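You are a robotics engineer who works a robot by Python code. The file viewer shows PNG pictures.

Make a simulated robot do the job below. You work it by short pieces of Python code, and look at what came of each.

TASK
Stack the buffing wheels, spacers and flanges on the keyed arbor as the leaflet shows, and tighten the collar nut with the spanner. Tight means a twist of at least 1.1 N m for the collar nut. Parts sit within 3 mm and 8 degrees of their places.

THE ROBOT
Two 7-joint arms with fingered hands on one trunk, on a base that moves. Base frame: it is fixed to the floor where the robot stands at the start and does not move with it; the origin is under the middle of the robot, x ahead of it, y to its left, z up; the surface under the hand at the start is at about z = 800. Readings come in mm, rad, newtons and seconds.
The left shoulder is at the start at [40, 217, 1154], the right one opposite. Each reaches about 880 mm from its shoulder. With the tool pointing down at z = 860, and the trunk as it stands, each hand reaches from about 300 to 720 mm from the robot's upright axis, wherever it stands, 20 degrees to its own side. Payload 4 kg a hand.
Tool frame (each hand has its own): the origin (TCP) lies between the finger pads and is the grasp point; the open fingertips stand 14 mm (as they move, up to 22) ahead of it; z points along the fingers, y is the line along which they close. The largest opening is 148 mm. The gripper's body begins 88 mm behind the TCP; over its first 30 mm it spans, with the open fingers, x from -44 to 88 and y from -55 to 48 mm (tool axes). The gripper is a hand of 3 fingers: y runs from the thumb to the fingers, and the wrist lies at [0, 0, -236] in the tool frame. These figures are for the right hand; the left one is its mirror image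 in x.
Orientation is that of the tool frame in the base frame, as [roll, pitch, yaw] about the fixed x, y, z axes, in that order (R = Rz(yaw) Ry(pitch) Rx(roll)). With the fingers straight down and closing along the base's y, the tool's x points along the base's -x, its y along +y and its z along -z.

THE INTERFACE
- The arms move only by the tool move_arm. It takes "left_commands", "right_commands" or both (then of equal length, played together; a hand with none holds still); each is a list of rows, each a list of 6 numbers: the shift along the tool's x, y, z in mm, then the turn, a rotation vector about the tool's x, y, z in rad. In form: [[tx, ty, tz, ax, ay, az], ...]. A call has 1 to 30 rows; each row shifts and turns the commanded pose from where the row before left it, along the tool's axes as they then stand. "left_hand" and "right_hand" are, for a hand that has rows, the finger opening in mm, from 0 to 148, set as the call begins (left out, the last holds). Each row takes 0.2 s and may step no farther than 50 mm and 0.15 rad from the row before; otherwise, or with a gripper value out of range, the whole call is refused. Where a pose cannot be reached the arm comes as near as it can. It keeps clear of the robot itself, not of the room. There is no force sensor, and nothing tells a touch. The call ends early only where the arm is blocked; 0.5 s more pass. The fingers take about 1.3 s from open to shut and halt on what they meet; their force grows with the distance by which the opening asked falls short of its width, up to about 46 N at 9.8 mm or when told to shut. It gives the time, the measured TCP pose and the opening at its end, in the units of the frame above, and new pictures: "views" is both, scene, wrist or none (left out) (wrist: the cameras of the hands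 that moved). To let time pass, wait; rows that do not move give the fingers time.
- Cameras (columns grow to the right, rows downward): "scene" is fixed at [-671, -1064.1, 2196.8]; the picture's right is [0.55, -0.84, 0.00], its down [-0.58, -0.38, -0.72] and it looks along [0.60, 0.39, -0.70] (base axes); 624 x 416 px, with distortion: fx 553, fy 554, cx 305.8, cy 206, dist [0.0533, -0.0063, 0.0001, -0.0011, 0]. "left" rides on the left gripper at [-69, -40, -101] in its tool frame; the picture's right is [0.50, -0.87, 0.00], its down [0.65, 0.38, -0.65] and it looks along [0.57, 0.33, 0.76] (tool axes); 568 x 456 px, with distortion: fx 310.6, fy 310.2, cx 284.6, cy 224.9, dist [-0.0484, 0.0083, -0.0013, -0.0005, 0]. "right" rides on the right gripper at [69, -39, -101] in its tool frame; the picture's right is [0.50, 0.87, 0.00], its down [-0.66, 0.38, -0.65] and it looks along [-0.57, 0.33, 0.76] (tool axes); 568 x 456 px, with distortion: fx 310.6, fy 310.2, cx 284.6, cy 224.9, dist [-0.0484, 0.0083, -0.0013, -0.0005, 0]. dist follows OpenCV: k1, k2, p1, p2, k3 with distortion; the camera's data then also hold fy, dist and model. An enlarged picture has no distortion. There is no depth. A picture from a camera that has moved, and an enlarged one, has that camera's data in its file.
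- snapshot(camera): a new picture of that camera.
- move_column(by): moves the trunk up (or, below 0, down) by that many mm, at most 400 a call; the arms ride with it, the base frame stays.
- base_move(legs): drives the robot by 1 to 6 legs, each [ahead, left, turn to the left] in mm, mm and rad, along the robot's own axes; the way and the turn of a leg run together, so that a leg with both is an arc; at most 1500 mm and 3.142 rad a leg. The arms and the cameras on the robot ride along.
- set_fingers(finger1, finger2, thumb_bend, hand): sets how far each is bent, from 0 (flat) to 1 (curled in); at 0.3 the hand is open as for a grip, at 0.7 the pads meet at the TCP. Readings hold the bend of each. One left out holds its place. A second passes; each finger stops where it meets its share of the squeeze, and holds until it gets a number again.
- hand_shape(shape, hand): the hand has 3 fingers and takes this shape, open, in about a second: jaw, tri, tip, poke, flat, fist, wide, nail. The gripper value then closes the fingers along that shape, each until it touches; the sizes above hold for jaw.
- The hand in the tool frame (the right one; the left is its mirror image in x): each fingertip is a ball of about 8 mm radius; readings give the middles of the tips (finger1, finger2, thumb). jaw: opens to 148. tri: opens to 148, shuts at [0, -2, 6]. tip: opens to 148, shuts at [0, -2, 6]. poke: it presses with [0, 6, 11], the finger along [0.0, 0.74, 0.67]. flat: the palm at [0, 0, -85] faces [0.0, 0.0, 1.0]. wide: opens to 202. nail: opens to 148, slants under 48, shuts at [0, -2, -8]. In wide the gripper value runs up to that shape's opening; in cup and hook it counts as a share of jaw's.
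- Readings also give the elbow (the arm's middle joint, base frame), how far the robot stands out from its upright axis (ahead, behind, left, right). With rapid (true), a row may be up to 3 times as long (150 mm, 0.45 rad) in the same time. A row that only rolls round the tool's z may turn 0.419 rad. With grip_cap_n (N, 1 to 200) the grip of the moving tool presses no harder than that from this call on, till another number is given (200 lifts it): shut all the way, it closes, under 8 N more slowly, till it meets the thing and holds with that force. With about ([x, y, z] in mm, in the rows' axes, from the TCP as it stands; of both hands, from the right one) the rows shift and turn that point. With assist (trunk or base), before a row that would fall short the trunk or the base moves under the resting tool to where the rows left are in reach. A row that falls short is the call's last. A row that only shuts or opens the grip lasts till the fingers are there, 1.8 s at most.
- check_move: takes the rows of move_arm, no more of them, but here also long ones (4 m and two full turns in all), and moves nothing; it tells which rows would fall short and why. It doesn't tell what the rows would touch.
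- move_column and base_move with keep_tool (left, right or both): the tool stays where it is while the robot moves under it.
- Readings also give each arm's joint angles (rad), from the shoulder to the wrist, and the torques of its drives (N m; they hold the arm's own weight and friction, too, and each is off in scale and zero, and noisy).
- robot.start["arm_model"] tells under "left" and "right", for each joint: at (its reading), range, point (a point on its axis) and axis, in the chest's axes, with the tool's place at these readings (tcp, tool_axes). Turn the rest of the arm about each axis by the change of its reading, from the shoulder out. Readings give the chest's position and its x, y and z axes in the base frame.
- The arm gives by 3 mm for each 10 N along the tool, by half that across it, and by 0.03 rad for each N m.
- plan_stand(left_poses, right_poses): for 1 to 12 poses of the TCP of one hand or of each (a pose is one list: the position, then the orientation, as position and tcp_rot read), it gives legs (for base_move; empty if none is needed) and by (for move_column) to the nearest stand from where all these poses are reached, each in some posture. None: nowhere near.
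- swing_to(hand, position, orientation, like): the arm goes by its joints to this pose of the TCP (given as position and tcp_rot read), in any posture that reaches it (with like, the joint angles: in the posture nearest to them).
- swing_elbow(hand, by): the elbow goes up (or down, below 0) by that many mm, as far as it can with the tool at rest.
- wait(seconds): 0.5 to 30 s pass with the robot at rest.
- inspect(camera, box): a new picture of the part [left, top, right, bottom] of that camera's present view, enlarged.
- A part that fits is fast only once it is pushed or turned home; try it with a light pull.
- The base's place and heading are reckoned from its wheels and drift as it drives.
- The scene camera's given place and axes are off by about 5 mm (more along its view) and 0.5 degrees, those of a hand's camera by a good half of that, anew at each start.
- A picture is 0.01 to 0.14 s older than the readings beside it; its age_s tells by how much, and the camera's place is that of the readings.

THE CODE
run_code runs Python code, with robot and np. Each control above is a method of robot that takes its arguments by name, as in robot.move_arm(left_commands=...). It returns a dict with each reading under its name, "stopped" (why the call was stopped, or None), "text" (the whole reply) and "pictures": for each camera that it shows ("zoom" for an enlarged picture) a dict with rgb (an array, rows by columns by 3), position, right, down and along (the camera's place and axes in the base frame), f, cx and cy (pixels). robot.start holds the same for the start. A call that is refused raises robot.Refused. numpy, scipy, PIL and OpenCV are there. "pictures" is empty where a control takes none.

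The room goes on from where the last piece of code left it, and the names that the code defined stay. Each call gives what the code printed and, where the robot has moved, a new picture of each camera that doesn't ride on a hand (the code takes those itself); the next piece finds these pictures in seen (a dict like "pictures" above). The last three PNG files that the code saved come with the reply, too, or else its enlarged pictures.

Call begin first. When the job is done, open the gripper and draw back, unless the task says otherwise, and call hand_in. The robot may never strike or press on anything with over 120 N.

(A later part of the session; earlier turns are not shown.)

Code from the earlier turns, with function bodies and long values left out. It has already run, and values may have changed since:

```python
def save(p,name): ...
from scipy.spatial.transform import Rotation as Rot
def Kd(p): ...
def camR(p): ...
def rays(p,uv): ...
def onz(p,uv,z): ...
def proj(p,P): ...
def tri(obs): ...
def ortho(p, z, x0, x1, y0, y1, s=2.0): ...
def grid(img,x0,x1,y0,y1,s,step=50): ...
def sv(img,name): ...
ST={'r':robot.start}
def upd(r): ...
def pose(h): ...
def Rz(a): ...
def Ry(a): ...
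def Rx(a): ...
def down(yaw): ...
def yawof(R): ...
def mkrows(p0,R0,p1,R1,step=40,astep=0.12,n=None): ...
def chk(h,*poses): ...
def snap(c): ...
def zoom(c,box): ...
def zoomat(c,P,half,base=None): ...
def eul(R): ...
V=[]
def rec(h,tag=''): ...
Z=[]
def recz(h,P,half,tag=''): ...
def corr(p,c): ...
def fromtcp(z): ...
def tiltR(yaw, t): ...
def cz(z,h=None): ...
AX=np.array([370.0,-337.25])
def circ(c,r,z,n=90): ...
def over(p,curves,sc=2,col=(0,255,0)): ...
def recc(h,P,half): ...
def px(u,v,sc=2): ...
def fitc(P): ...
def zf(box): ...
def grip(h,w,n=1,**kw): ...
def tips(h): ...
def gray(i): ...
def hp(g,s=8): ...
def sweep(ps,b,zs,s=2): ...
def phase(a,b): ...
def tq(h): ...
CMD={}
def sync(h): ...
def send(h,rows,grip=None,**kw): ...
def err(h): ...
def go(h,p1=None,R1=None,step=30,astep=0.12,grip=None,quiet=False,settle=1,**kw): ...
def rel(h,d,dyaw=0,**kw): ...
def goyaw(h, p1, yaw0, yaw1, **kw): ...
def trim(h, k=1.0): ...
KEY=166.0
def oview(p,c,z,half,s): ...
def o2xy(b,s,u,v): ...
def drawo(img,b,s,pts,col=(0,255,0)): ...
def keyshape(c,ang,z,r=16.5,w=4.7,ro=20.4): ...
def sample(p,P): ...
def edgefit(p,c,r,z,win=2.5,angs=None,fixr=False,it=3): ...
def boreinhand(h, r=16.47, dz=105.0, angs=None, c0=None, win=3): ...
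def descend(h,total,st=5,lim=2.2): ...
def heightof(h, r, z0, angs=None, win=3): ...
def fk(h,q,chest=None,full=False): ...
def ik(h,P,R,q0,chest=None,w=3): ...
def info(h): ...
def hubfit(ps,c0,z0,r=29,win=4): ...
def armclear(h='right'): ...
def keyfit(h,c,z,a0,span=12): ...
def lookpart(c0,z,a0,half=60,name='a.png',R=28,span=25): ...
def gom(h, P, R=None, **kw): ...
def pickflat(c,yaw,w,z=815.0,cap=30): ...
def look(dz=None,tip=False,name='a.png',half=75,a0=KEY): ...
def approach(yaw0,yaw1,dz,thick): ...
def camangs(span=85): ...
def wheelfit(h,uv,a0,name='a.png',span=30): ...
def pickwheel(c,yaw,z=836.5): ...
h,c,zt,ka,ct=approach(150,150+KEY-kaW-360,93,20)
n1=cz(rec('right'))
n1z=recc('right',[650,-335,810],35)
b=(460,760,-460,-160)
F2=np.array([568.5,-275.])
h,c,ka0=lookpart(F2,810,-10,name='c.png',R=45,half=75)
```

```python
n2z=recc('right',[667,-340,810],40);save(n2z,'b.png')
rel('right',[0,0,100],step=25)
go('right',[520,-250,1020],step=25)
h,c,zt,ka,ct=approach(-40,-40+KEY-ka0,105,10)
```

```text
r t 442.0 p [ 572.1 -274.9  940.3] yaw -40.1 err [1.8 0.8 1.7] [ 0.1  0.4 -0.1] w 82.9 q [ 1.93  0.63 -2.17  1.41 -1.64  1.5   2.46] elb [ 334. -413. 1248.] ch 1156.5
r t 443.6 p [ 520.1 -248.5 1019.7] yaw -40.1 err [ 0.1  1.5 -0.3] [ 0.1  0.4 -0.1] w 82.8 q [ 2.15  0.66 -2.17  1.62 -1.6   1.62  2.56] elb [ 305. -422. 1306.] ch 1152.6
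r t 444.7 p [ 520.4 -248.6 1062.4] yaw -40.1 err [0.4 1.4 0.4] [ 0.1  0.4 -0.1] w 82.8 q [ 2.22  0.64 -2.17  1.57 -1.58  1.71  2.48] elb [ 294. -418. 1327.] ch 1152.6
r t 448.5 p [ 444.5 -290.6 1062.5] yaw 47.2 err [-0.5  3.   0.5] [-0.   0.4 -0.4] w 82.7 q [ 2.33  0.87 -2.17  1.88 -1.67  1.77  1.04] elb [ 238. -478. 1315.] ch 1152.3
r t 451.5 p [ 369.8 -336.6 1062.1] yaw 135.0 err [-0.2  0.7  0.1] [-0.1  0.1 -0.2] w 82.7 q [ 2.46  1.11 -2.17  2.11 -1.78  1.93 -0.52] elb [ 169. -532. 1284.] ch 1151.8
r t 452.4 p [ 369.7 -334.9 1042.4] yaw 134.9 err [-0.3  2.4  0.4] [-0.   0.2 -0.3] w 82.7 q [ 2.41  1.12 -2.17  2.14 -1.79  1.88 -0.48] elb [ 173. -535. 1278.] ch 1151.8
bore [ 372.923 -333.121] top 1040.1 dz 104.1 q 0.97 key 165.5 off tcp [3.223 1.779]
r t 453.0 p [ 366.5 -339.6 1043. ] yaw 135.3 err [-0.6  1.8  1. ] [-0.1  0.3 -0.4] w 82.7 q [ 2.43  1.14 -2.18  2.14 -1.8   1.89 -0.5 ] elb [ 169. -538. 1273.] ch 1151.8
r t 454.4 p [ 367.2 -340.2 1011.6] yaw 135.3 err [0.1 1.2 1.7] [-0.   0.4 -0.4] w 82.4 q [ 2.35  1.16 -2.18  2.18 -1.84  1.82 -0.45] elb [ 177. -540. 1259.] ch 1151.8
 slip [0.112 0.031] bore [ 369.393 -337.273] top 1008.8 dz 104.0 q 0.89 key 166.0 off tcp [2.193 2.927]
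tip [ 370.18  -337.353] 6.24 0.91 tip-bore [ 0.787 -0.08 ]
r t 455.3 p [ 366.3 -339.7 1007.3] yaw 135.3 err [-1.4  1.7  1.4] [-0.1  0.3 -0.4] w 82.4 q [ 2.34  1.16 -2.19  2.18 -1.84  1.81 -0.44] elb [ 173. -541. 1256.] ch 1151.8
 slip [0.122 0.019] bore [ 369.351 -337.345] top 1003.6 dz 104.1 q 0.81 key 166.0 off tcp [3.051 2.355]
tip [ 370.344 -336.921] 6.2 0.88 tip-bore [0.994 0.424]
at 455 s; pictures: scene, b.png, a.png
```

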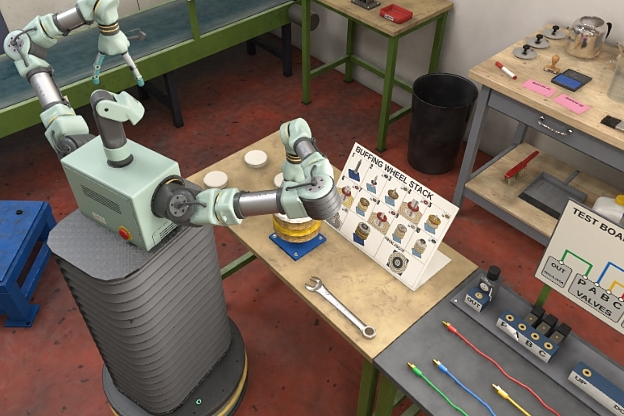

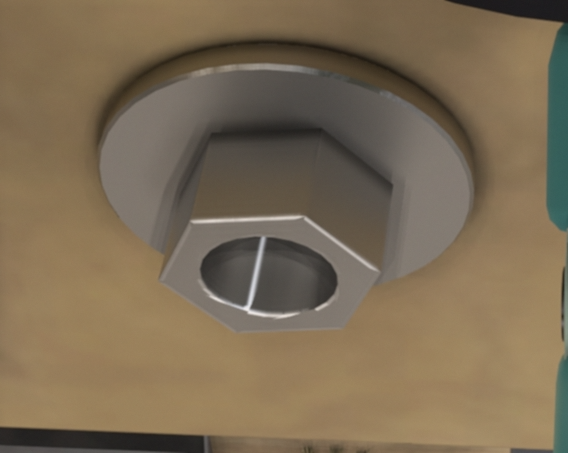

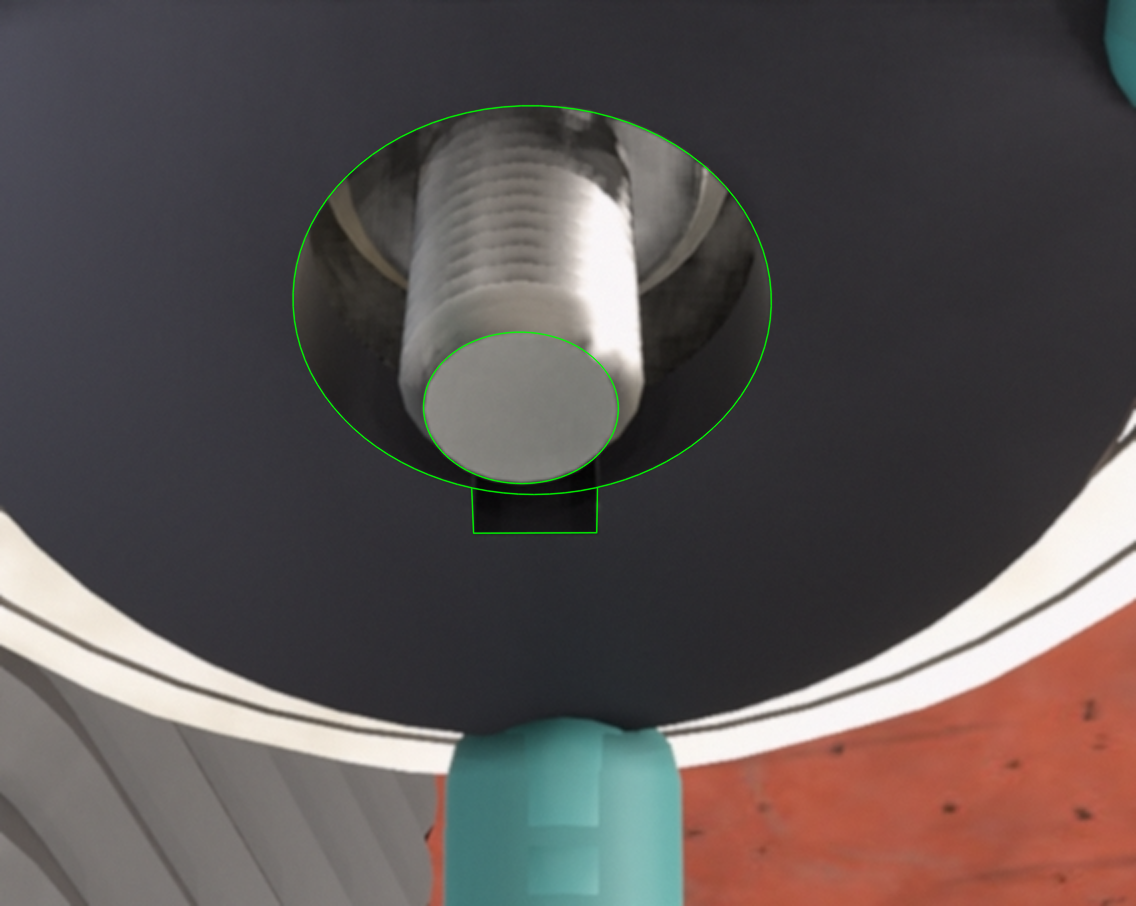

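```python
rel('right',[*(ct-c)*.9,0])
assert descend('right',CMD['right'][0][2]-994,3,lim=3.5)
h,c,zt,ka,ct=look(tip=True,name='b.png')
grip('right',104,3); tips('right')
upd(robot.wait(seconds=0.5))
rel('right',[0,0,50],step=15)
h=recc('right',[*AX,995],75)
ct,rt,qt=edgefit(h,AX,6.25,1015,2.0);print(ct,rt,qt)
c,r,q=edgefit(h,ct,16.47,990.5,1.5);print(c,r,q,keyfit(h,c,990.5,KEY))
sv(over(h,[circ(ct,44.2,990.5),circ(ct,16.47,990.5),keyshape(ct,KEY,990.5),circ(ct,6.25,1015)]),'a.png')
```

```text
r t 456.0 p [ 368.6 -339.2 1006.9] yaw 135.3 err [-0.   1.9  1. ] [-0.1  0.3 -0.4] w 82.4 q [ 2.34  1.16 -2.19  2.18 -1.84  1.81 -0.44] elb [ 174. -541. 1257.] ch 1151.8
1002.9 [-0.2  1.9  0.8] [-0.1  0.3 -0.4] [11.5 -7.5  6.4 -1.7 -0.1 -0.2  0. ] [5.7 4.9 6.8] 82.4
1000.0 [-0.5  2.  -0.6] [-0.1  0.3 -0.4] [11.5 -7.7  6.4 -1.6 -0.  -0.1  0.1] [5.7 4.9 6.8] 82.4
997.0 [-0.   2.2 -0.3] [-0.   0.3 -0.4] [11.4 -7.6  6.1 -1.5  0.1  0.   0. ] [5.7 5.4 6.8] 82.5
994.0 [0.4 2.7 1.9] [-0.   0.3 -0.4] [11.  -7.3  6.1 -1.4  0.1  0.   0. ] [5.7 5.4 6.8] 82.5
 slip [0.192 0.102] bore [ 370.802 -336.645] top 991.6 dz 104.2 q 0.43 key 175.5 off tcp [1.802 1.755]
tip [ 371.065 -336.408] 6.19 0.87 tip-bore [0.263 0.237]
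w 104.0 bend [0.41, 0.42, 0.42] r [60.542 59.736 59.601] z [5.9 6.3 6.1]
r t 462.6 p [ 368.4 -339.2 1045.5] yaw 135.3 err [-0.2  1.9  1.5] [-0.   0.3 -0.4] w 104.0 q [ 2.41  1.14 -2.15  2.13 -1.81  1.91 -0.52] elb [ 168. -540. 1273.] ch 1151.8
[ 370.439 -338.08 ] 6.243697039257568 0.8916666666666667
[ 369.156 -338.123] 16.281964164277586 0.5471698113207547 167.25
at 463 s; pictures: scene, b.png, a.png
```

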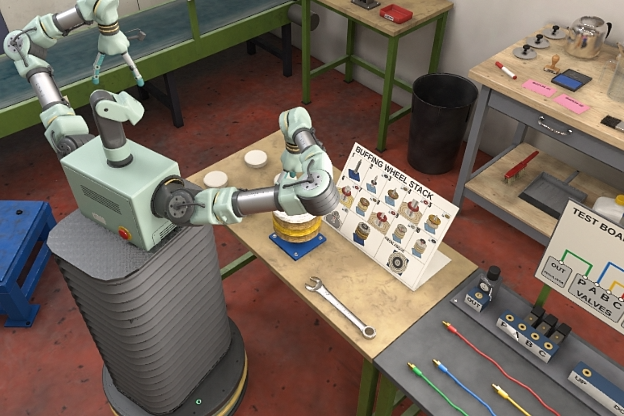

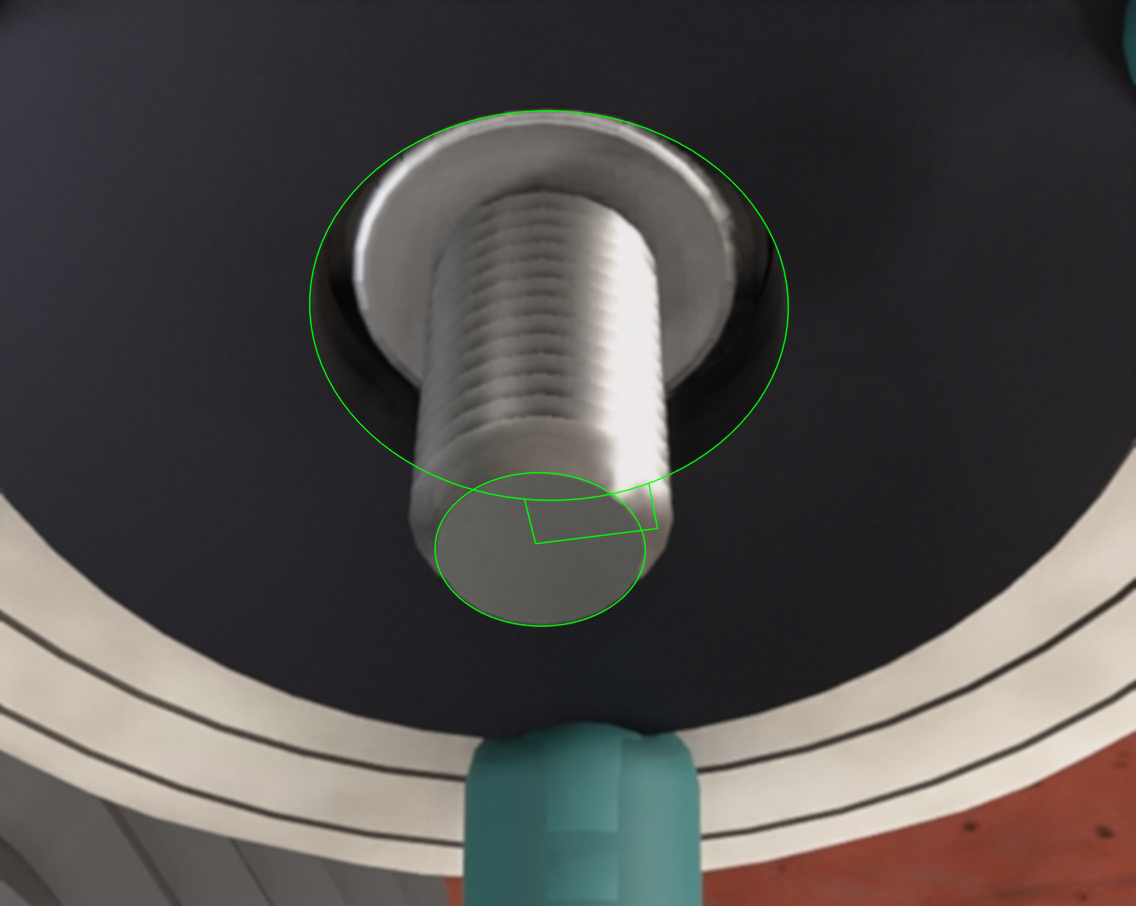

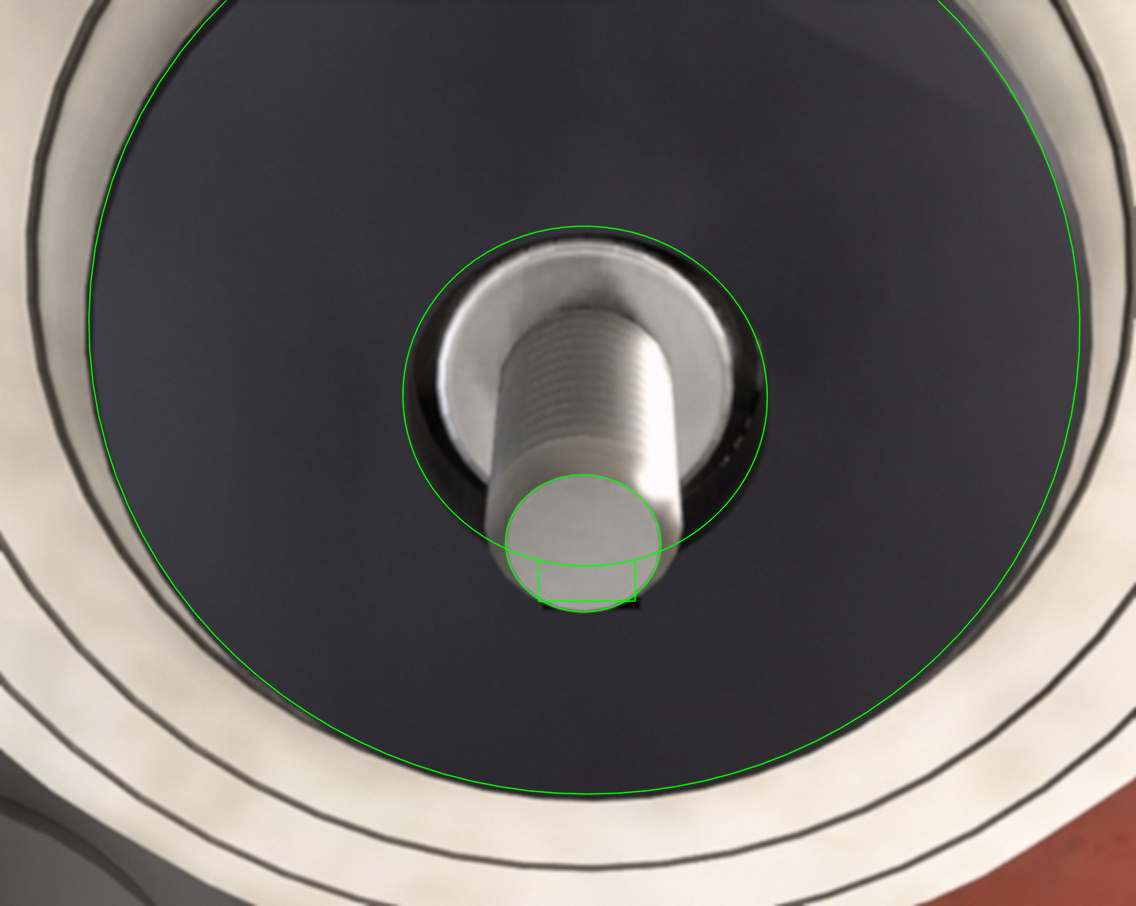

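```python
A2=[(190,222),(302,218),(380,272),(343,326),(240,331),(161,278)]
A1=[(234,264),(304,261),(348,309),(323,362),(259,366),(216,319)]
H=np.array([tri([(n1z,a),(n2z,b)])[0] for a,b in zip(A1,A2)]);print(H,H.mean(0))
NC=H.mean(0);print(np.linalg.norm((H-NC)[:,:2],axis=1),np.degrees(np.arctan2(*(H-NC)[:,1::-1].T)))
print([tri([(n1z,a),(n2z,b)]) for a,b in zip([(246,233),(312,229),(353,280)],[(212,131),(321,129),(392,184)])])
print(edgefit(n1z,NC,23.5,804,3),edgefit(n2z,NC,23.5,804,3,angs=np.arange(60,270,3)))
print(edgefit(n1z,NC,8,NC[2],1.5),edgefit(n2z,NC,8,NC[2],1.5))
# leaflet's top-left corner
print(tri([(cz(V[3]),(399,325)),(cz(V[4]),(419,317)),(cz(V[0]),(186,291))]))
rel('right',[0,0,30])
go('right',[540,-200,1075],down(135))
save(zoom('scene',[255,50,375,170]),'a.png')
```

```text
[[ 654.758 -345.438  820.082]
 [ 656.428 -331.904  819.957]
 [ 667.986 -325.752  820.422]
 [ 679.05  -333.867  820.168]
 [ 677.654 -346.993  820.372]
 [ 666.063 -353.043  819.541]] [ 666.99  -339.499  820.09 ]
[13.597 13.009 13.783 13.311 13.033 13.575] [-154.102  144.279   85.857   25.034  -35.094  -93.913]
[(array([ 654.796, -345.28 ,  806.638]), array([0.419, 0.419])), (array([ 655.992, -331.6  ,  807.17 ]), array([0.308, 0.308])), (array([ 668.647, -326.234,  806.861]), array([0.105, 0.105]))]
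(array([ 668.191, -340.064]), np.float64(23.838344480605617), 0.925) (array([ 670.087, -341.154]), np.float64(24.19765638876553), 0.6911764705882353)
(array([ 666.995, -339.472]), np.float64(8.277342891957618), 0.9666666666666667) (array([ 666.983, -339.933]), np.float64(8.296282131570118), 0.875)
(array([ 631.029, -388.825, 1069.685]), array([0.914, 1.168, 1.872]))
r t 463.5 p [ 368.  -339.2 1073.3] yaw 135.3 err [-0.6  1.9 -0.7] [-0.1  0.3 -0.4] w 104.0 q [ 2.46  1.12 -2.14  2.09 -1.79  1.99 -0.57] elb [ 168. -534. 1287.] ch 1151.8
r t 466.5 p [ 539.3 -198.3 1074.6] yaw 134.9 err [-0.7  1.7 -0.4] [ 0.   0.1 -0.1] w 104.0 q [ 2.13  0.55 -2.    1.47 -1.67  1.84 -0.55] elb [ 325. -384. 1316.] ch 1151.9
at 467 s; pictures: scene, a.png
```

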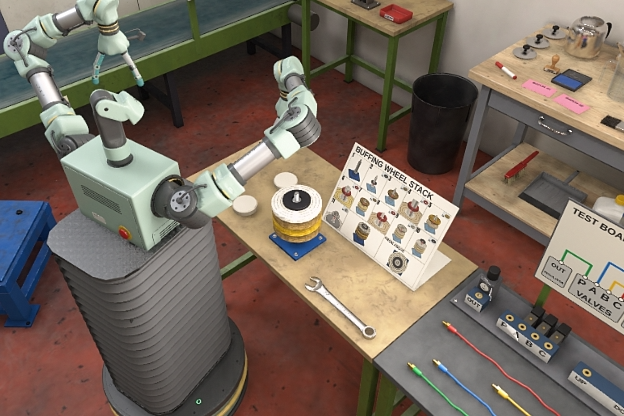

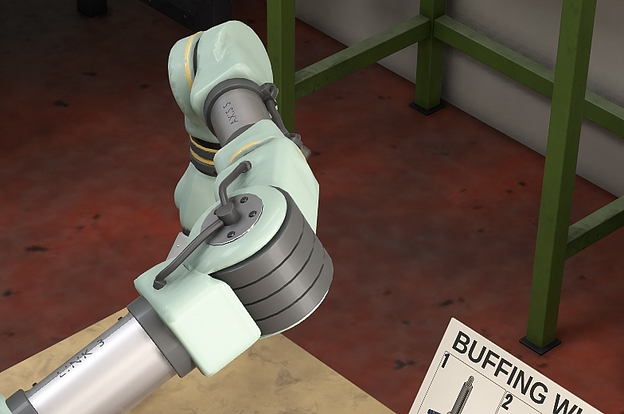

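```python
LB=np.array([492,-357,805.]);LT=np.array([631,-389,1070.]);LD=np.array([-.245,-.97,0])
def leafclear(q=None):
    q=ST['r']['right_joint angles'] if q is None else q
    P,R,pts=fk('right',q,full=True)
    L=np.array([LB+(LT-LB)*s+LD*t for s in np.linspace(0,1,25) for t in (0,30,60,120,200)]);out=[]
    for a,b in ((pts[3],pts[5]),(pts[5],P-R[:,2]*60)):
        t=np.clip((L-a)@(b-a)/((b-a)@(b-a)),0,1);out.append(round(np.linalg.norm(a+t[:,None]*(b-a)-L,axis=1).min()))
    return out
def lean(yaw,d,th):
    a=np.radians(d); return Rot.from_rotvec(np.array([-np.sin(a),np.cos(a),0])*np.radians(th)).as_matrix()@down(yaw)
RN=lean(145.5,115.5,13);print(RN[:,2])
NUT=np.array([667,-339.7])
def tcpfor(c,z,R): return np.array([*c,z])-6*R[:,2]
PN=tcpfor(NUT,815.6,RN)
chk('right',([600,-220,930],RN),(PN+[-10,25,45],RN),(PN,RN))
go('right',[600,-220,930],RN,grip=44);print(armclear(),leafclear())
upd(robot.swing_elbow(hand='right',by=40));info('right');print(armclear(),leafclear())
go('right',PN+[-20,55,55],RN,step=15);print(armclear(),leafclear())
h=recc('right',[*NUT,820],60)
print(edgefit(h,NUT,8.3,820,2))
sv(over(h,[circ(NUT,8.3,820),circ(NUT,24,805)]),'a.png')
save(zoom('scene',[270,110,390,230]),'b.png')
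```

```text
[ 0.097 -0.203 -0.974]
every row is in reach
right fingertips at the last pose, as now bent (base frame): [[693.0, -393.0, 829.0], [608.0, -336.0, 809.0], [702.0, -291.0, 809.0]]
r t 468.5 p [ 599.6 -218.9  930.1] yaw 145.4 err [-0.4  1.1  0.1] [-0.   0.2 -0.1] w 43.7 q [ 1.88  0.44 -2.11  1.4  -1.89  1.59 -0.56] elb [ 369. -346. 1245.] ch 1151.9
219 [237, 174]
r t 469.5 p [ 599.6 -218.8  930.1] yaw 145.4 err [-0.4  1.2  0.1] [-0.1  0.2 -0.2] w 44.1 q [ 2.    0.35 -2.38  1.4  -1.61  1.36 -0.52] elb [ 365. -321. 1284.] ch 1153.9
248 [244, 174]
r t 471.4 p [ 646.  -281.3  874.4] yaw 145.4 err [-0.4  2.2 -2. ] [ 0.1  0.2 -0.1] w 44.1 q [ 1.78  0.41 -2.23  1.1  -1.75  1.41 -0.75] elb [ 381. -342. 1204.] ch 1152.9
183 [158, 127]
(array([ 668.746, -338.427]), np.float64(8.280694067077638), 0.85)
at 471 s; pictures: scene, a.png, b.png
```

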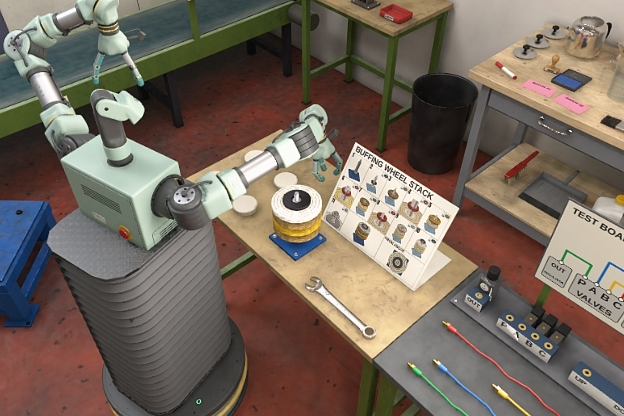

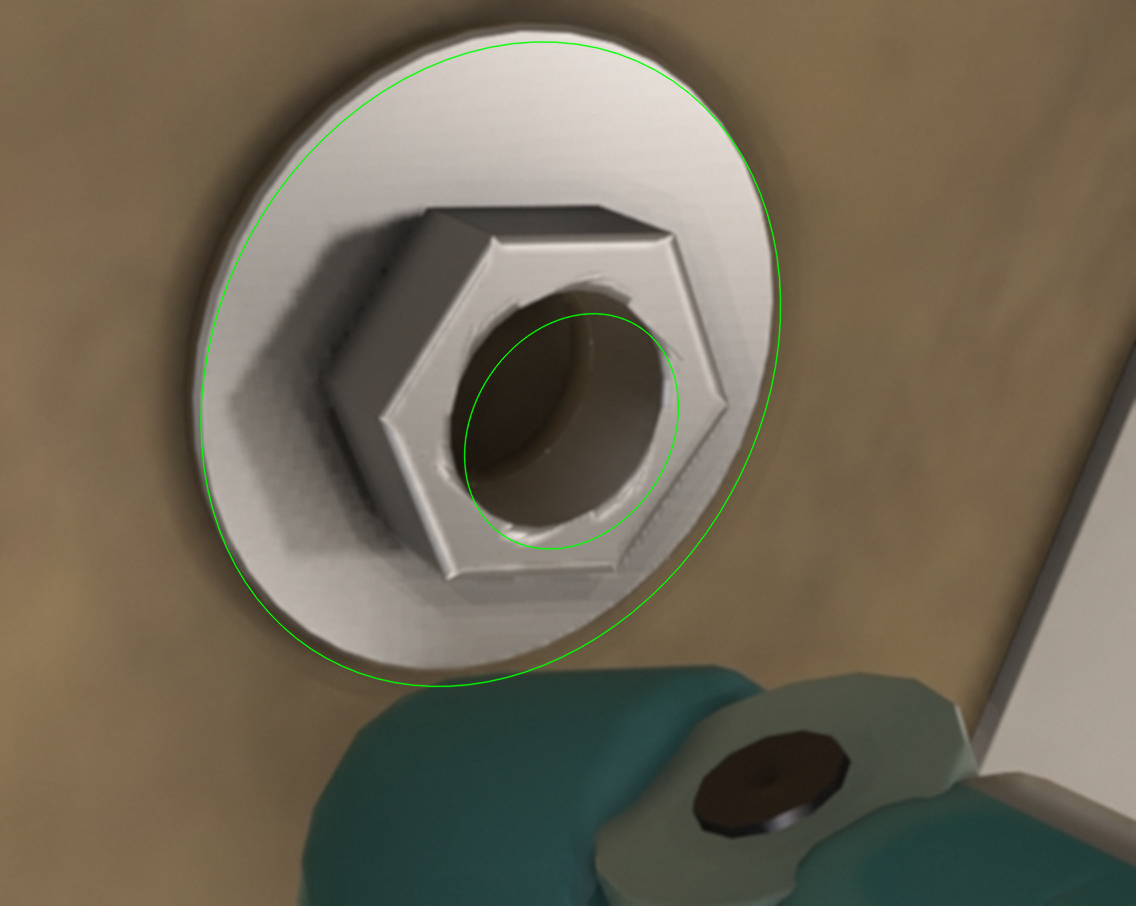

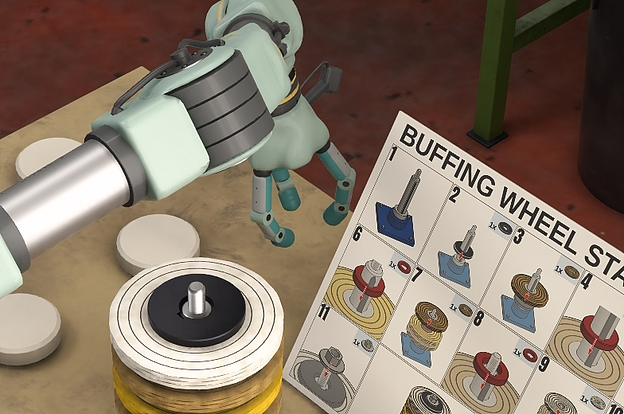

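```python
NUT=np.array([668,-339.2]);PN=tcpfor(NUT,816.3,RN)
go('right',PN+[-8,20,40],RN,step=15);print(armclear(),leafclear())
assert min(leafclear())>85
go('right',PN+[-2,4,22]-err('right')[0]*.6,RN,step=10);print(armclear(),leafclear())
h=recc('right',[*NUT,820],90);c,r,q=edgefit(h,NUT,8.3,820,2);print(c,r,q)
sv(over(h,[circ(NUT,8.3,820),circ(NUT,24,805)]),'a.png')
save(zoom('scene',[270,110,390,230]),'b.png')
```

```text
r t 472.5 p [ 657.4 -317.3  863.1] yaw 145.4 err [-2.   0.7  1. ] [-0.   0.2 -0.1] w 44.1 q [ 1.73  0.43 -2.23  0.98 -1.73  1.4  -0.87] elb [ 382. -348. 1189.] ch 1152.9
167 [123, 105]
r t 473.8 p [ 667.  -333.3  843.8] yaw 145.4 err [0.4 1.1 0.2] [-0.   0.2 -0.1] w 44.1 q [ 1.67  0.42 -2.22  0.88 -1.72  1.37 -0.93] elb [ 380. -347. 1170.] ch 1152.9
150 [103, 96]
[ 666.808 -339.905] 8.314597318388689 0.8083333333333333
at 474 s; pictures: scene, a.png, b.png
```

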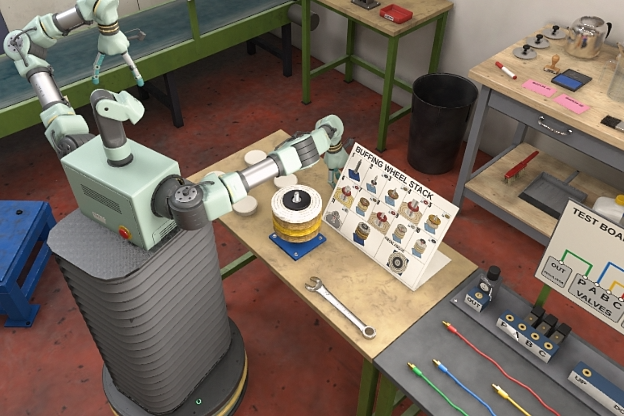

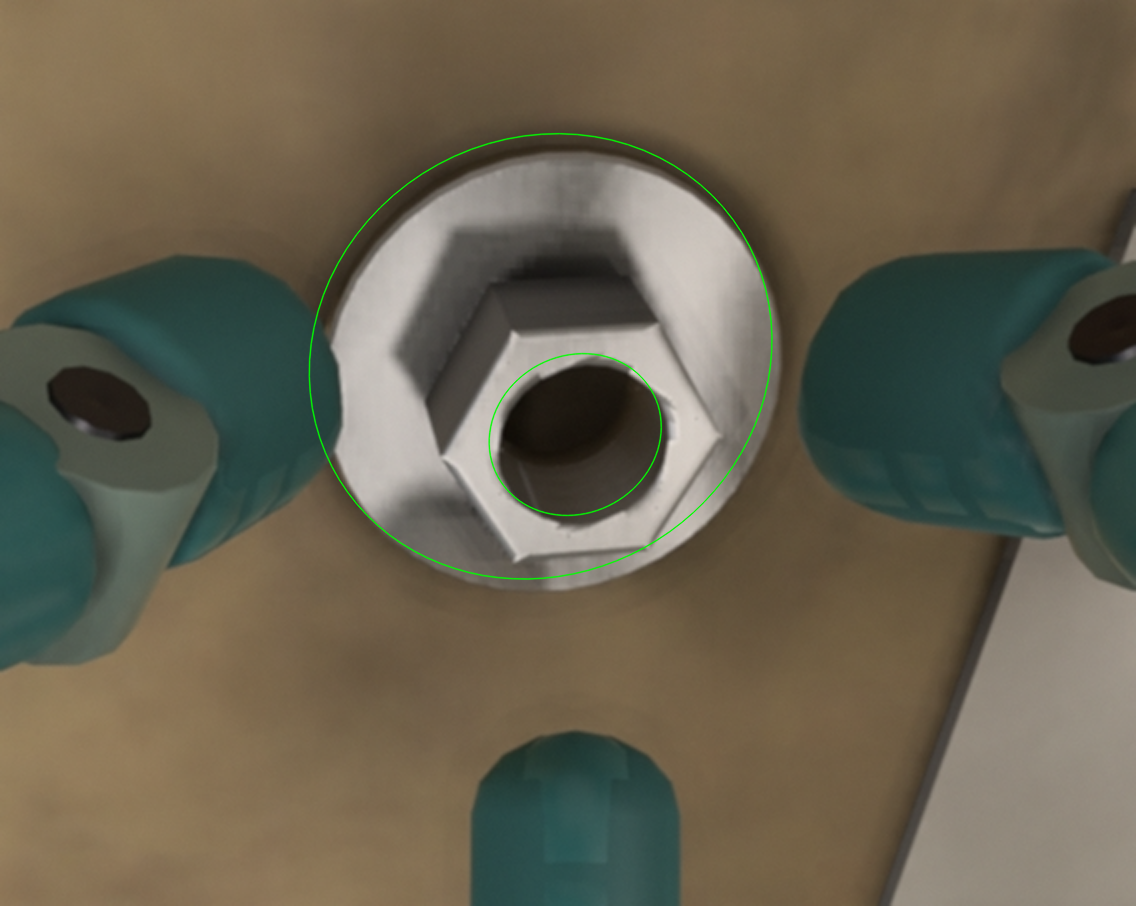

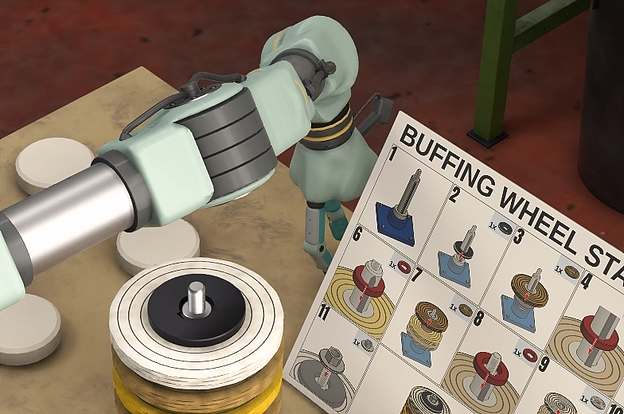

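```python
NUT=np.array([667.2,-339.6]);PN=tcpfor(NUT,816.0,RN)
go('right',PN-err('right')[0]*.7,RN,step=6);print(armclear(),leafclear())
save(snap('right'),'a.png')
grip('right',8,grip_cap_n=14);grip('right',8,2);tips('right')
rel('right',[0,0,12],step=4);tips('right')
save(snap('right'),'b.png')
```

```text
r t 475.4 p [ 665.5 -338.2  822.4] yaw 145.4 err [-0.9  0.9  0.7] [-0.   0.2 -0.1] w 44.1 q [ 1.63  0.42 -2.22  0.85 -1.72  1.34 -0.93] elb [ 383. -346. 1153.] ch 1152.9
136 [96, 95]
w 22.6 bend [0.67, 0.66, 0.64] r [15.518 15.572 16.903] z [4.4 5.2 5. ]
r t 479.5 p [ 664.2 -337.4  833.7] yaw 145.4 err [-2.2  1.7  0. ] [-0.   0.2 -0.1] w 22.0 q [ 1.65  0.43 -2.22  0.87 -1.72  1.36 -0.93] elb [ 385. -347. 1160.] ch 1153.2
w 22.0 bend [0.67, 0.67, 0.64] r [13.73  14.758 16.903] z [3.7 3.7 5. ]
at 480 s; pictures: scene, a.png, b.png
```

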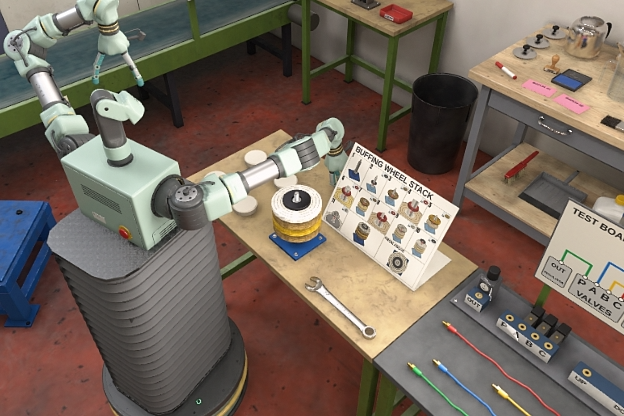

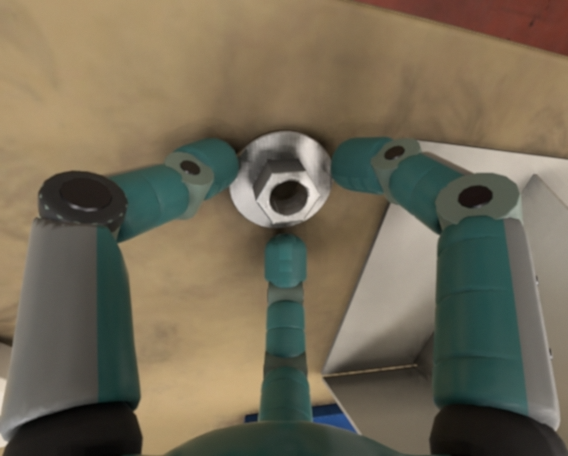

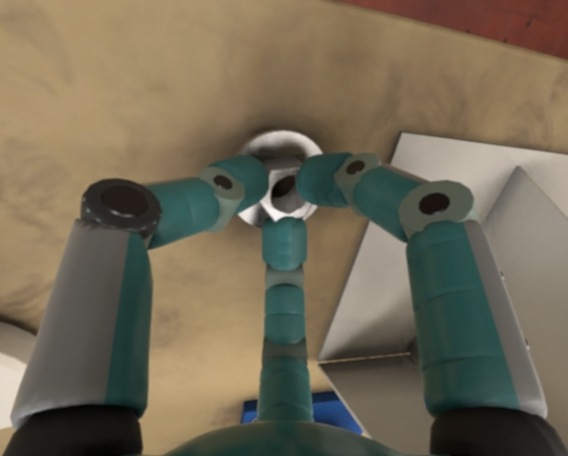

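```python
h=recc('right',[*NUT,815],70)
sv(over(h,[circ(NUT,8.3,820),circ(NUT,24,804)]),'a.png')
```

```text
at 480 s; pictures: a.png
```

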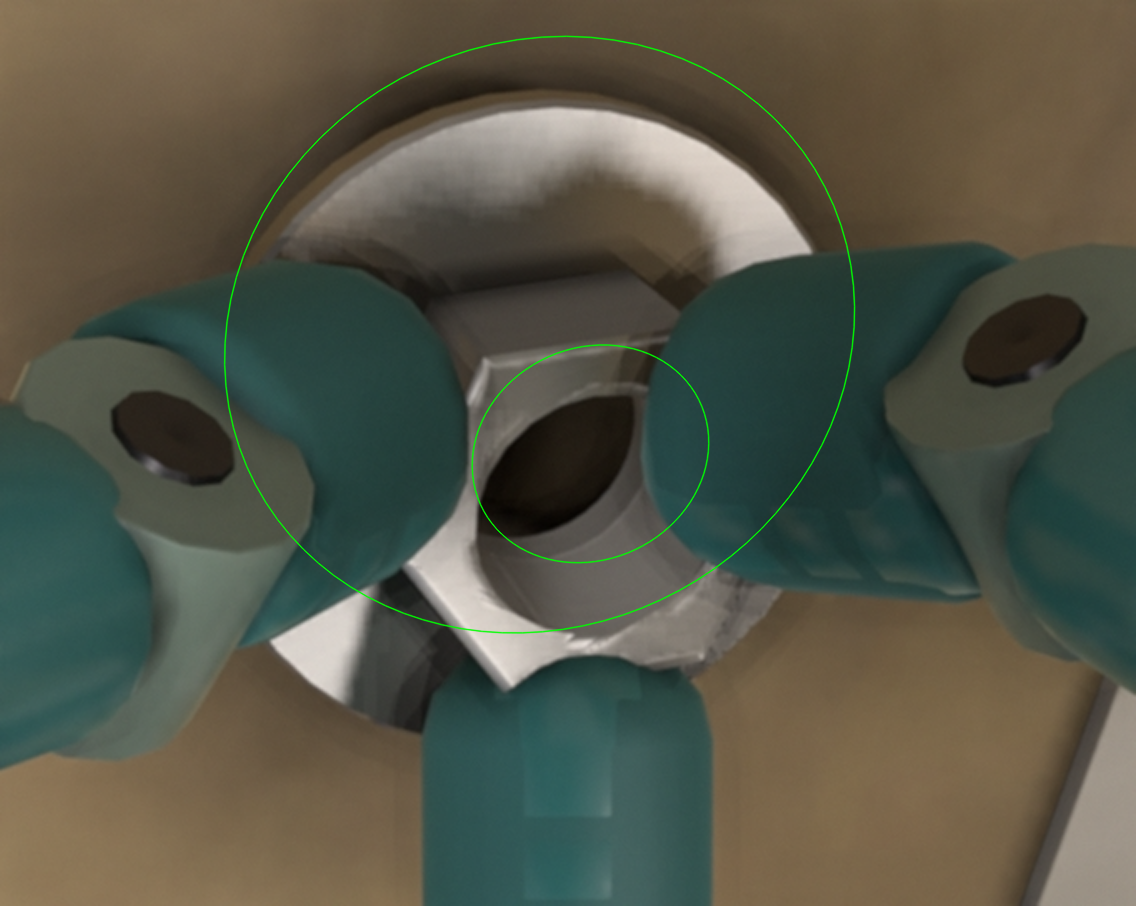

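```python
rel('right',[0,0,-2],step=4)
rel('right',[-20,70,0],step=10);print(armclear(),leafclear())
rel('right',[-75,15,0],step=10);print(armclear(),leafclear());tips('right')
save(snap('right'),'b.png')
rel('right',[0,0,-9],step=3)
grip('right',46,3)
rel('right',[0,0,45],step=10)
p=CMD['right'][0]
go('right',[p[0],p[1],875],down(145.5),step=15)
h=recc('right',[p[0],p[1],815],60);save(h,'a.png')
```

```text
r t 480.1 p [ 664.6 -337.6  830.7] yaw 145.4 err [-1.8  1.5 -1. ] [-0.   0.2 -0.1] w 21.9 q [ 1.65  0.43 -2.22  0.88 -1.72  1.35 -0.92] elb [ 382. -345. 1162.] ch 1153.2
r t 482.2 p [ 646.7 -267.7  831.5] yaw 145.4 err [ 0.3  1.4 -0.2] [-0.1  0.2 -0.2] w 21.9 q [ 1.69  0.38 -2.22  1.06 -1.78  1.35 -0.7 ] elb [ 389. -327. 1175.] ch 1153.2
157 [160, 146]
r t 484.5 p [ 571.1 -251.1  832.1] yaw 145.4 err [-0.3  3.   0.4] [-0.   0.2 -0.1] w 21.5 q [ 1.76  0.52 -2.2   1.52 -1.96  1.37 -0.36] elb [ 367. -374. 1197.] ch 1152.9
150 [190, 131]
w 21.5 bend [0.67, 0.67, 0.64] r [15.023 15.261 16.2  ] z [4.7 3.9 5. ]
r t 485.5 p [ 571.6 -251.3  827.1] yaw 145.3 err [0.2 2.8 4.4] [-0.2  0.  -0.2] w 22.5 q [ 1.74  0.52 -2.2   1.51 -1.97  1.36 -0.35] elb [ 368. -375. 1192.] ch 1151.7
r t 488.7 p [ 571.6 -253.4  868.3] yaw 145.3 err [0.2 0.7 0.6] [-0.1  0.2 -0.2] w 45.2 q [ 1.83  0.53 -2.2   1.54 -1.93  1.43 -0.41] elb [ 362. -381. 1223.] ch 1151.9
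r t 489.8 p [ 570.9 -250.9  876.1] yaw 145.4 err [-0.5  3.2  1.1] [-0.   0.3 -0.1] w 45.2 q [ 1.79  0.61 -2.1   1.42 -1.73  1.43 -0.65] elb [ 352. -403. 1207.] ch 1151.9
at 490 s; pictures: scene, b.png, a.png
```

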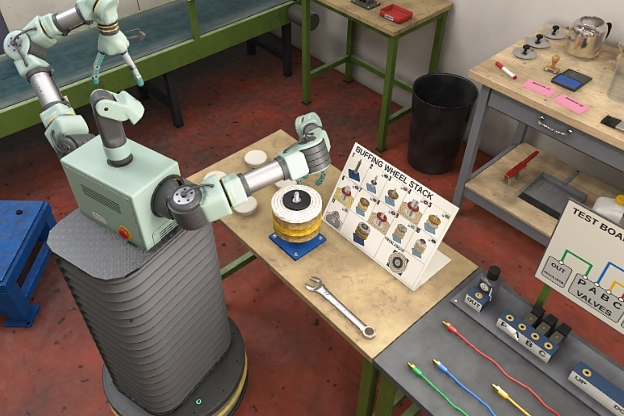

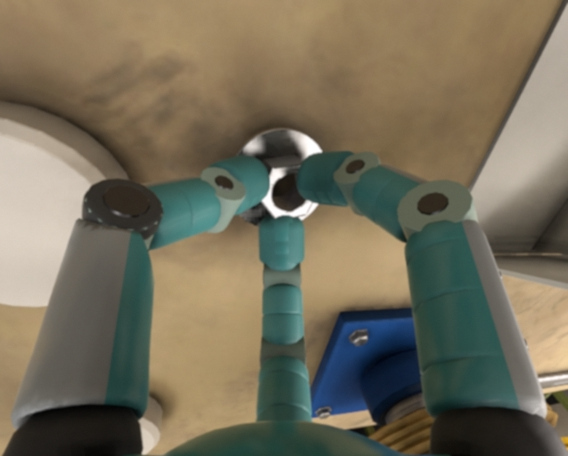

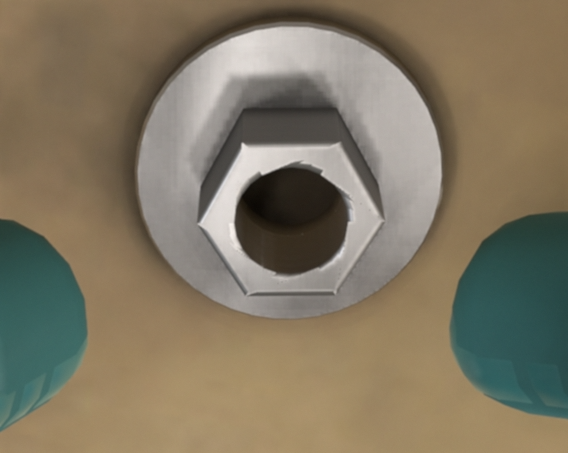

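```python
def hexfrom(h,uv,z):
    P=onz(h,uv,z)[:,:2];c=P.mean(0);d=P-c;a=np.degrees(np.arctan2(d[:,1],d[:,0]))
    return c,np.linalg.norm(d,axis=1).mean(),np.degrees(np.angle(np.exp(6j*np.radians(a)).mean()))/6
uv=[(243,144),(343,144),(384,219),(338,293),(247,294),(198,222)]
for z in (818,820): print(hexfrom(h,uv,z),edgefit(h,hexfrom(h,uv,z)[0],23.8,z-15,2))
c,r,a=hexfrom(h,uv,819.5)
yaw=145.5+((a-145.5+30)%60-30);print(yaw)
go('right',[*(c-err('right')[0][:2]*.7),835],down(yaw),step=10)
h=recc('right',[*c,815],70);c1,r,q=edgefit(h,c,8.3,819.5,2);print(c1,r,q)
e=err('right')[0];p=CMD['right'][0]
go('right',[*(p[:2]+.6*((c+c1)/2-pose('right')[0][:2])),818.3],step=4)
save(snap('right'),'a.png')
grip('right',8,grip_cap_n=22);grip('right',8,2);tips('right');info('right')
save(recc('right',[*c,815],70),'b.png')
rel('right',[0,0,16],step=4);tips('right')
save(recc('right',[*c,831],70),'c.png')
```

```text
(array([ 571.864, -254.618]), np.float64(13.750905711518934), np.float64(26.80618334401835)) (array([ 570.982, -254.348]), np.float64(23.969428512579803), 0.975)
(array([ 572.817, -254.628]), np.float64(13.579415222052042), np.float64(26.806183344018212)) (array([ 571.866, -254.361]), np.float64(23.696289442002634), 0.975)
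146.80618334401825
r t 491.3 p [ 573.  -255.8  835.5] yaw 146.4 err [0.1 1.1 0.5] [-0.1  0.4 -0.4] w 45.2 q [ 1.71  0.6  -2.1   1.38 -1.74  1.37 -0.66] elb [ 356. -401. 1178.] ch 1151.9
[ 573.701 -255.021] 8.27762266293096 0.95
r t 492.7 p [ 571.9 -256.1  819.1] yaw 146.4 err [-1.1  0.2  0.8] [-0.1  0.4 -0.4] w 45.2 q [ 1.67  0.59 -2.1   1.37 -1.75  1.34 -0.65] elb [ 359. -398. 1172.] ch 1151.9
w 27.2 bend [0.61, 0.61, 0.63] r [25.387 23.805 23.808] z [6.8 6.7 6. ]
r t 494.6 p [ 571.8 -256.3  819.2] yaw 146.4 err [-1.2  0.   0.9] [-0.2  0.5 -0.4] w 27.2 q [ 1.67  0.59 -2.1   1.37 -1.75  1.34 -0.65] elb [ 359. -398. 1172.] ch 1151.9
r t 496.1 p [ 572.3 -255.8  835.2] yaw 146.4 err [-0.7  0.5  0.9] [-0.   0.4 -0.4] w 27.2 q [ 1.7   0.6  -2.1   1.38 -1.74  1.36 -0.66] elb [ 355. -398. 1179.] ch 1151.9
w 27.2 bend [0.61, 0.61, 0.63] r [25.387 23.805 23.808] z [6.8 6.7 6. ]
at 496 s; pictures: scene, a.png, b.png, c.png
```

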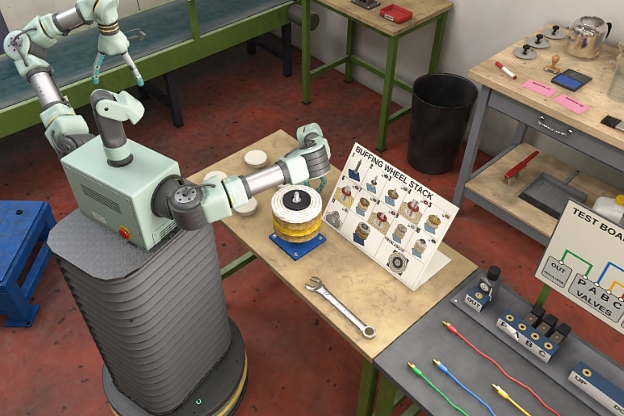

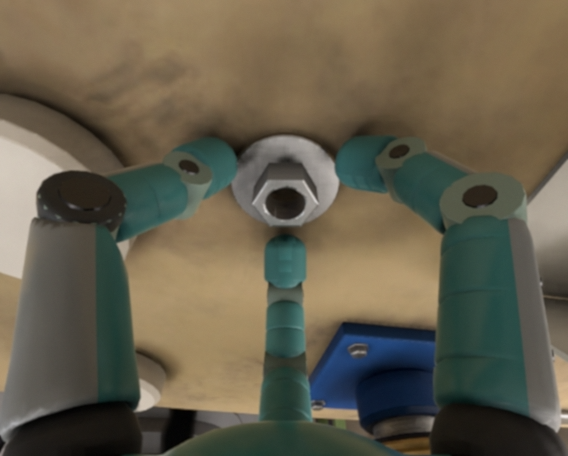

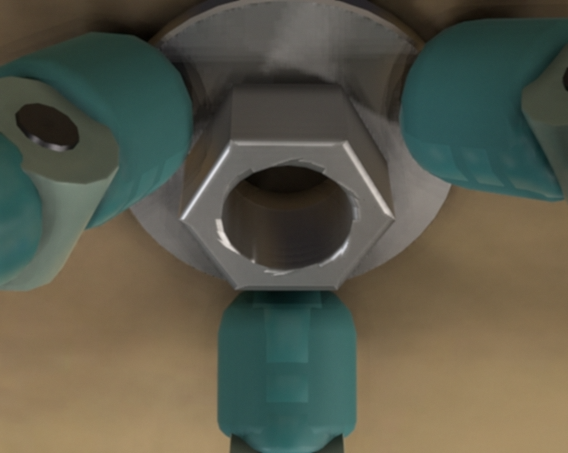

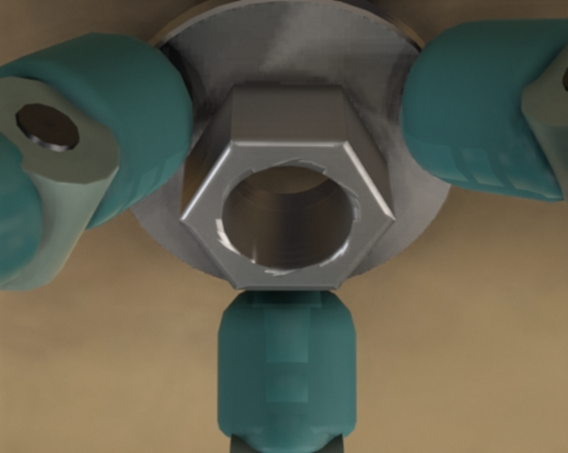

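```python
rel('right',[0,0,-16],step=4)
grip('right',46,2)
rel('right',[0,0,2.7],step=4)
grip('right',6,grip_cap_n=22);grip('right',6,2);tips('right');info('right')
save(recc('right',[*c,815],70),'b.png')
rel('right',[0,0,16],step=4);tips('right')
save(recc('right',[*c,831],70),'c.png')
```

```text
r t 497.2 p [ 572.2 -253.7  818.8] yaw 146.4 err [-0.8  2.6  0.5] [-0.   0.4 -0.4] w 27.2 q [ 1.67  0.59 -2.1   1.36 -1.75  1.34 -0.65] elb [ 356. -399. 1168.] ch 1151.9
r t 499.2 p [ 572.9 -252.3  819.6] yaw 146.4 err [-0.1  4.  -1.4] [-0.   0.4 -0.4] w 47.9 q [ 1.68  0.59 -2.1   1.37 -1.75  1.34 -0.65] elb [ 359. -398. 1170.] ch 1151.9
w 19.7 bend [0.65, 0.66, 0.65] r [17.911 16.861 15.501] z [5.6 5.3 4.8]
r t 500.9 p [ 573.1 -252.6  819.3] yaw 146.4 err [ 0.1  3.7 -1.7] [-0.   0.4 -0.4] w 19.7 q [ 1.68  0.59 -2.1   1.36 -1.75  1.34 -0.65] elb [ 359. -398. 1170.] ch 1151.9
r t 502.5 p [ 573.  -254.3  836.3] yaw 146.4 err [ 0.   2.  -0.7] [-0.   0.4 -0.4] w 19.7 q [ 1.71  0.6  -2.1   1.38 -1.75  1.37 -0.66] elb [ 354. -402. 1180.] ch 1151.9
w 19.7 bend [0.65, 0.66, 0.65] r [17.911 16.861 15.501] z [5.6 5.3 4.8]
at 502 s; pictures: scene, b.png, c.png
```

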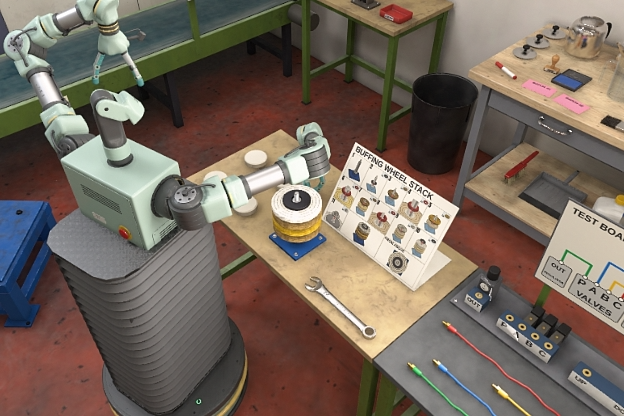

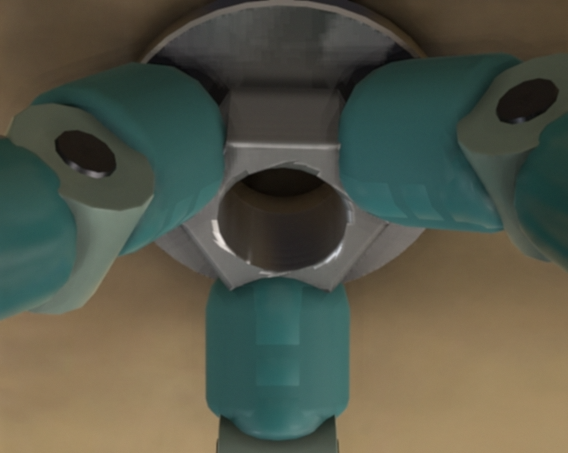

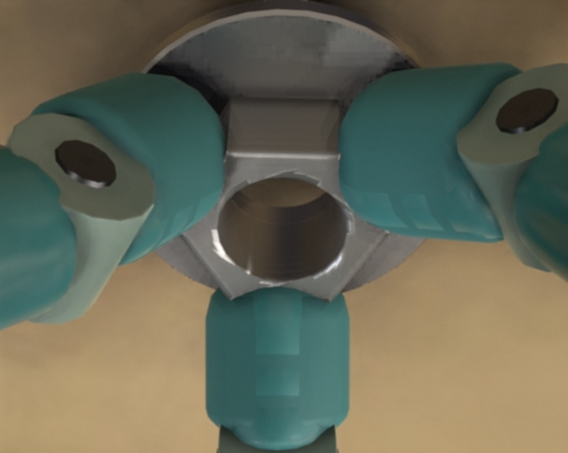

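```python
hb=cz(Z[-2]);cb,rb,qb=edgefit(hb,onz(hb,(283,218),819.5),8.3,819.5,1.2);print(cb,rb,qb,hb['position'][2]-819.5)
NUTC=camR(hb).T@(np.array([*cb,819.5])-hb['position'])
rel('right',[0,0,110],step=20)
go('right',[500,-250,1060],step=25)
go('right',[*AX,1110],down(200),step=25)
go('right',[*AX,1110],down(246))
def nutpos(h): return h['position']+camR(h)@NUTC
h=recc('right',[*AX,1050],130)
P=nutpos(h);cn,rn,qn=edgefit(h,P[:2],8.3,P[2],0.9,fixr=True);print('nut',P,cn,qn,'tcp',h['tcp'])
ct,rt,qt=edgefit(h,AX,6.25,1015,2.5);print('tip',ct,rt,qt)
sv(over(h,[circ(cn,8.3,P[2]),circ(cn,23.8,P[2]-15),circ(ct,6.25,1015),circ(ct,44.2,990.5),circ(ct,60,980.5)]),'a.png')
```

```text
[ 574.544 -253.735] 8.30356881748398 0.9583333333333334 101.8697026490554
r t 504.3 p [ 571.6 -252.9  947.4] yaw 146.4 err [-1.4  3.4  0.4] [-0.   0.4 -0.4] w 20.0 q [ 1.92  0.61 -2.09  1.42 -1.7   1.57 -0.76] elb [ 339. -404. 1245.] ch 1151.9
r t 506.2 p [ 500.2 -248.6 1060.7] yaw 146.4 err [0.2 1.4 0.7] [-0.   0.4 -0.4] w 20.2 q [ 2.21  0.7  -2.09  1.67 -1.65  1.76 -0.71] elb [ 288. -431. 1316.] ch 1153.1
r t 508.5 p [ 369.8 -334.1 1110.8] yaw -160.2 err [-0.2  3.2  0.8] [ 0.   0.2 -0.2] w 20.3 q [ 2.55  1.07 -2.16  2.03 -1.74  2.03 -1.74] elb [ 164. -524. 1309.] ch 1154.5
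r t 510.3 p [ 369.6 -333.7 1111. ] yaw -114.2 err [-0.4  3.6  1. ] [-0.2  0.4 -0.2] w 20.3 q [ 2.52  1.07 -2.13  2.03 -1.76  2.06 -2.56] elb [ 167. -526. 1307.] ch 1152.3
nut [ 369.819 -333.468 1110.704] [ 370.045 -333.34 ] 0.4482758620689655 tcp [ 369.6 -333.7 1111. ]
tip [ 370.007 -337.839] 6.412444286796427 0.9666666666666667
at 510 s; pictures: scene, a.png
```

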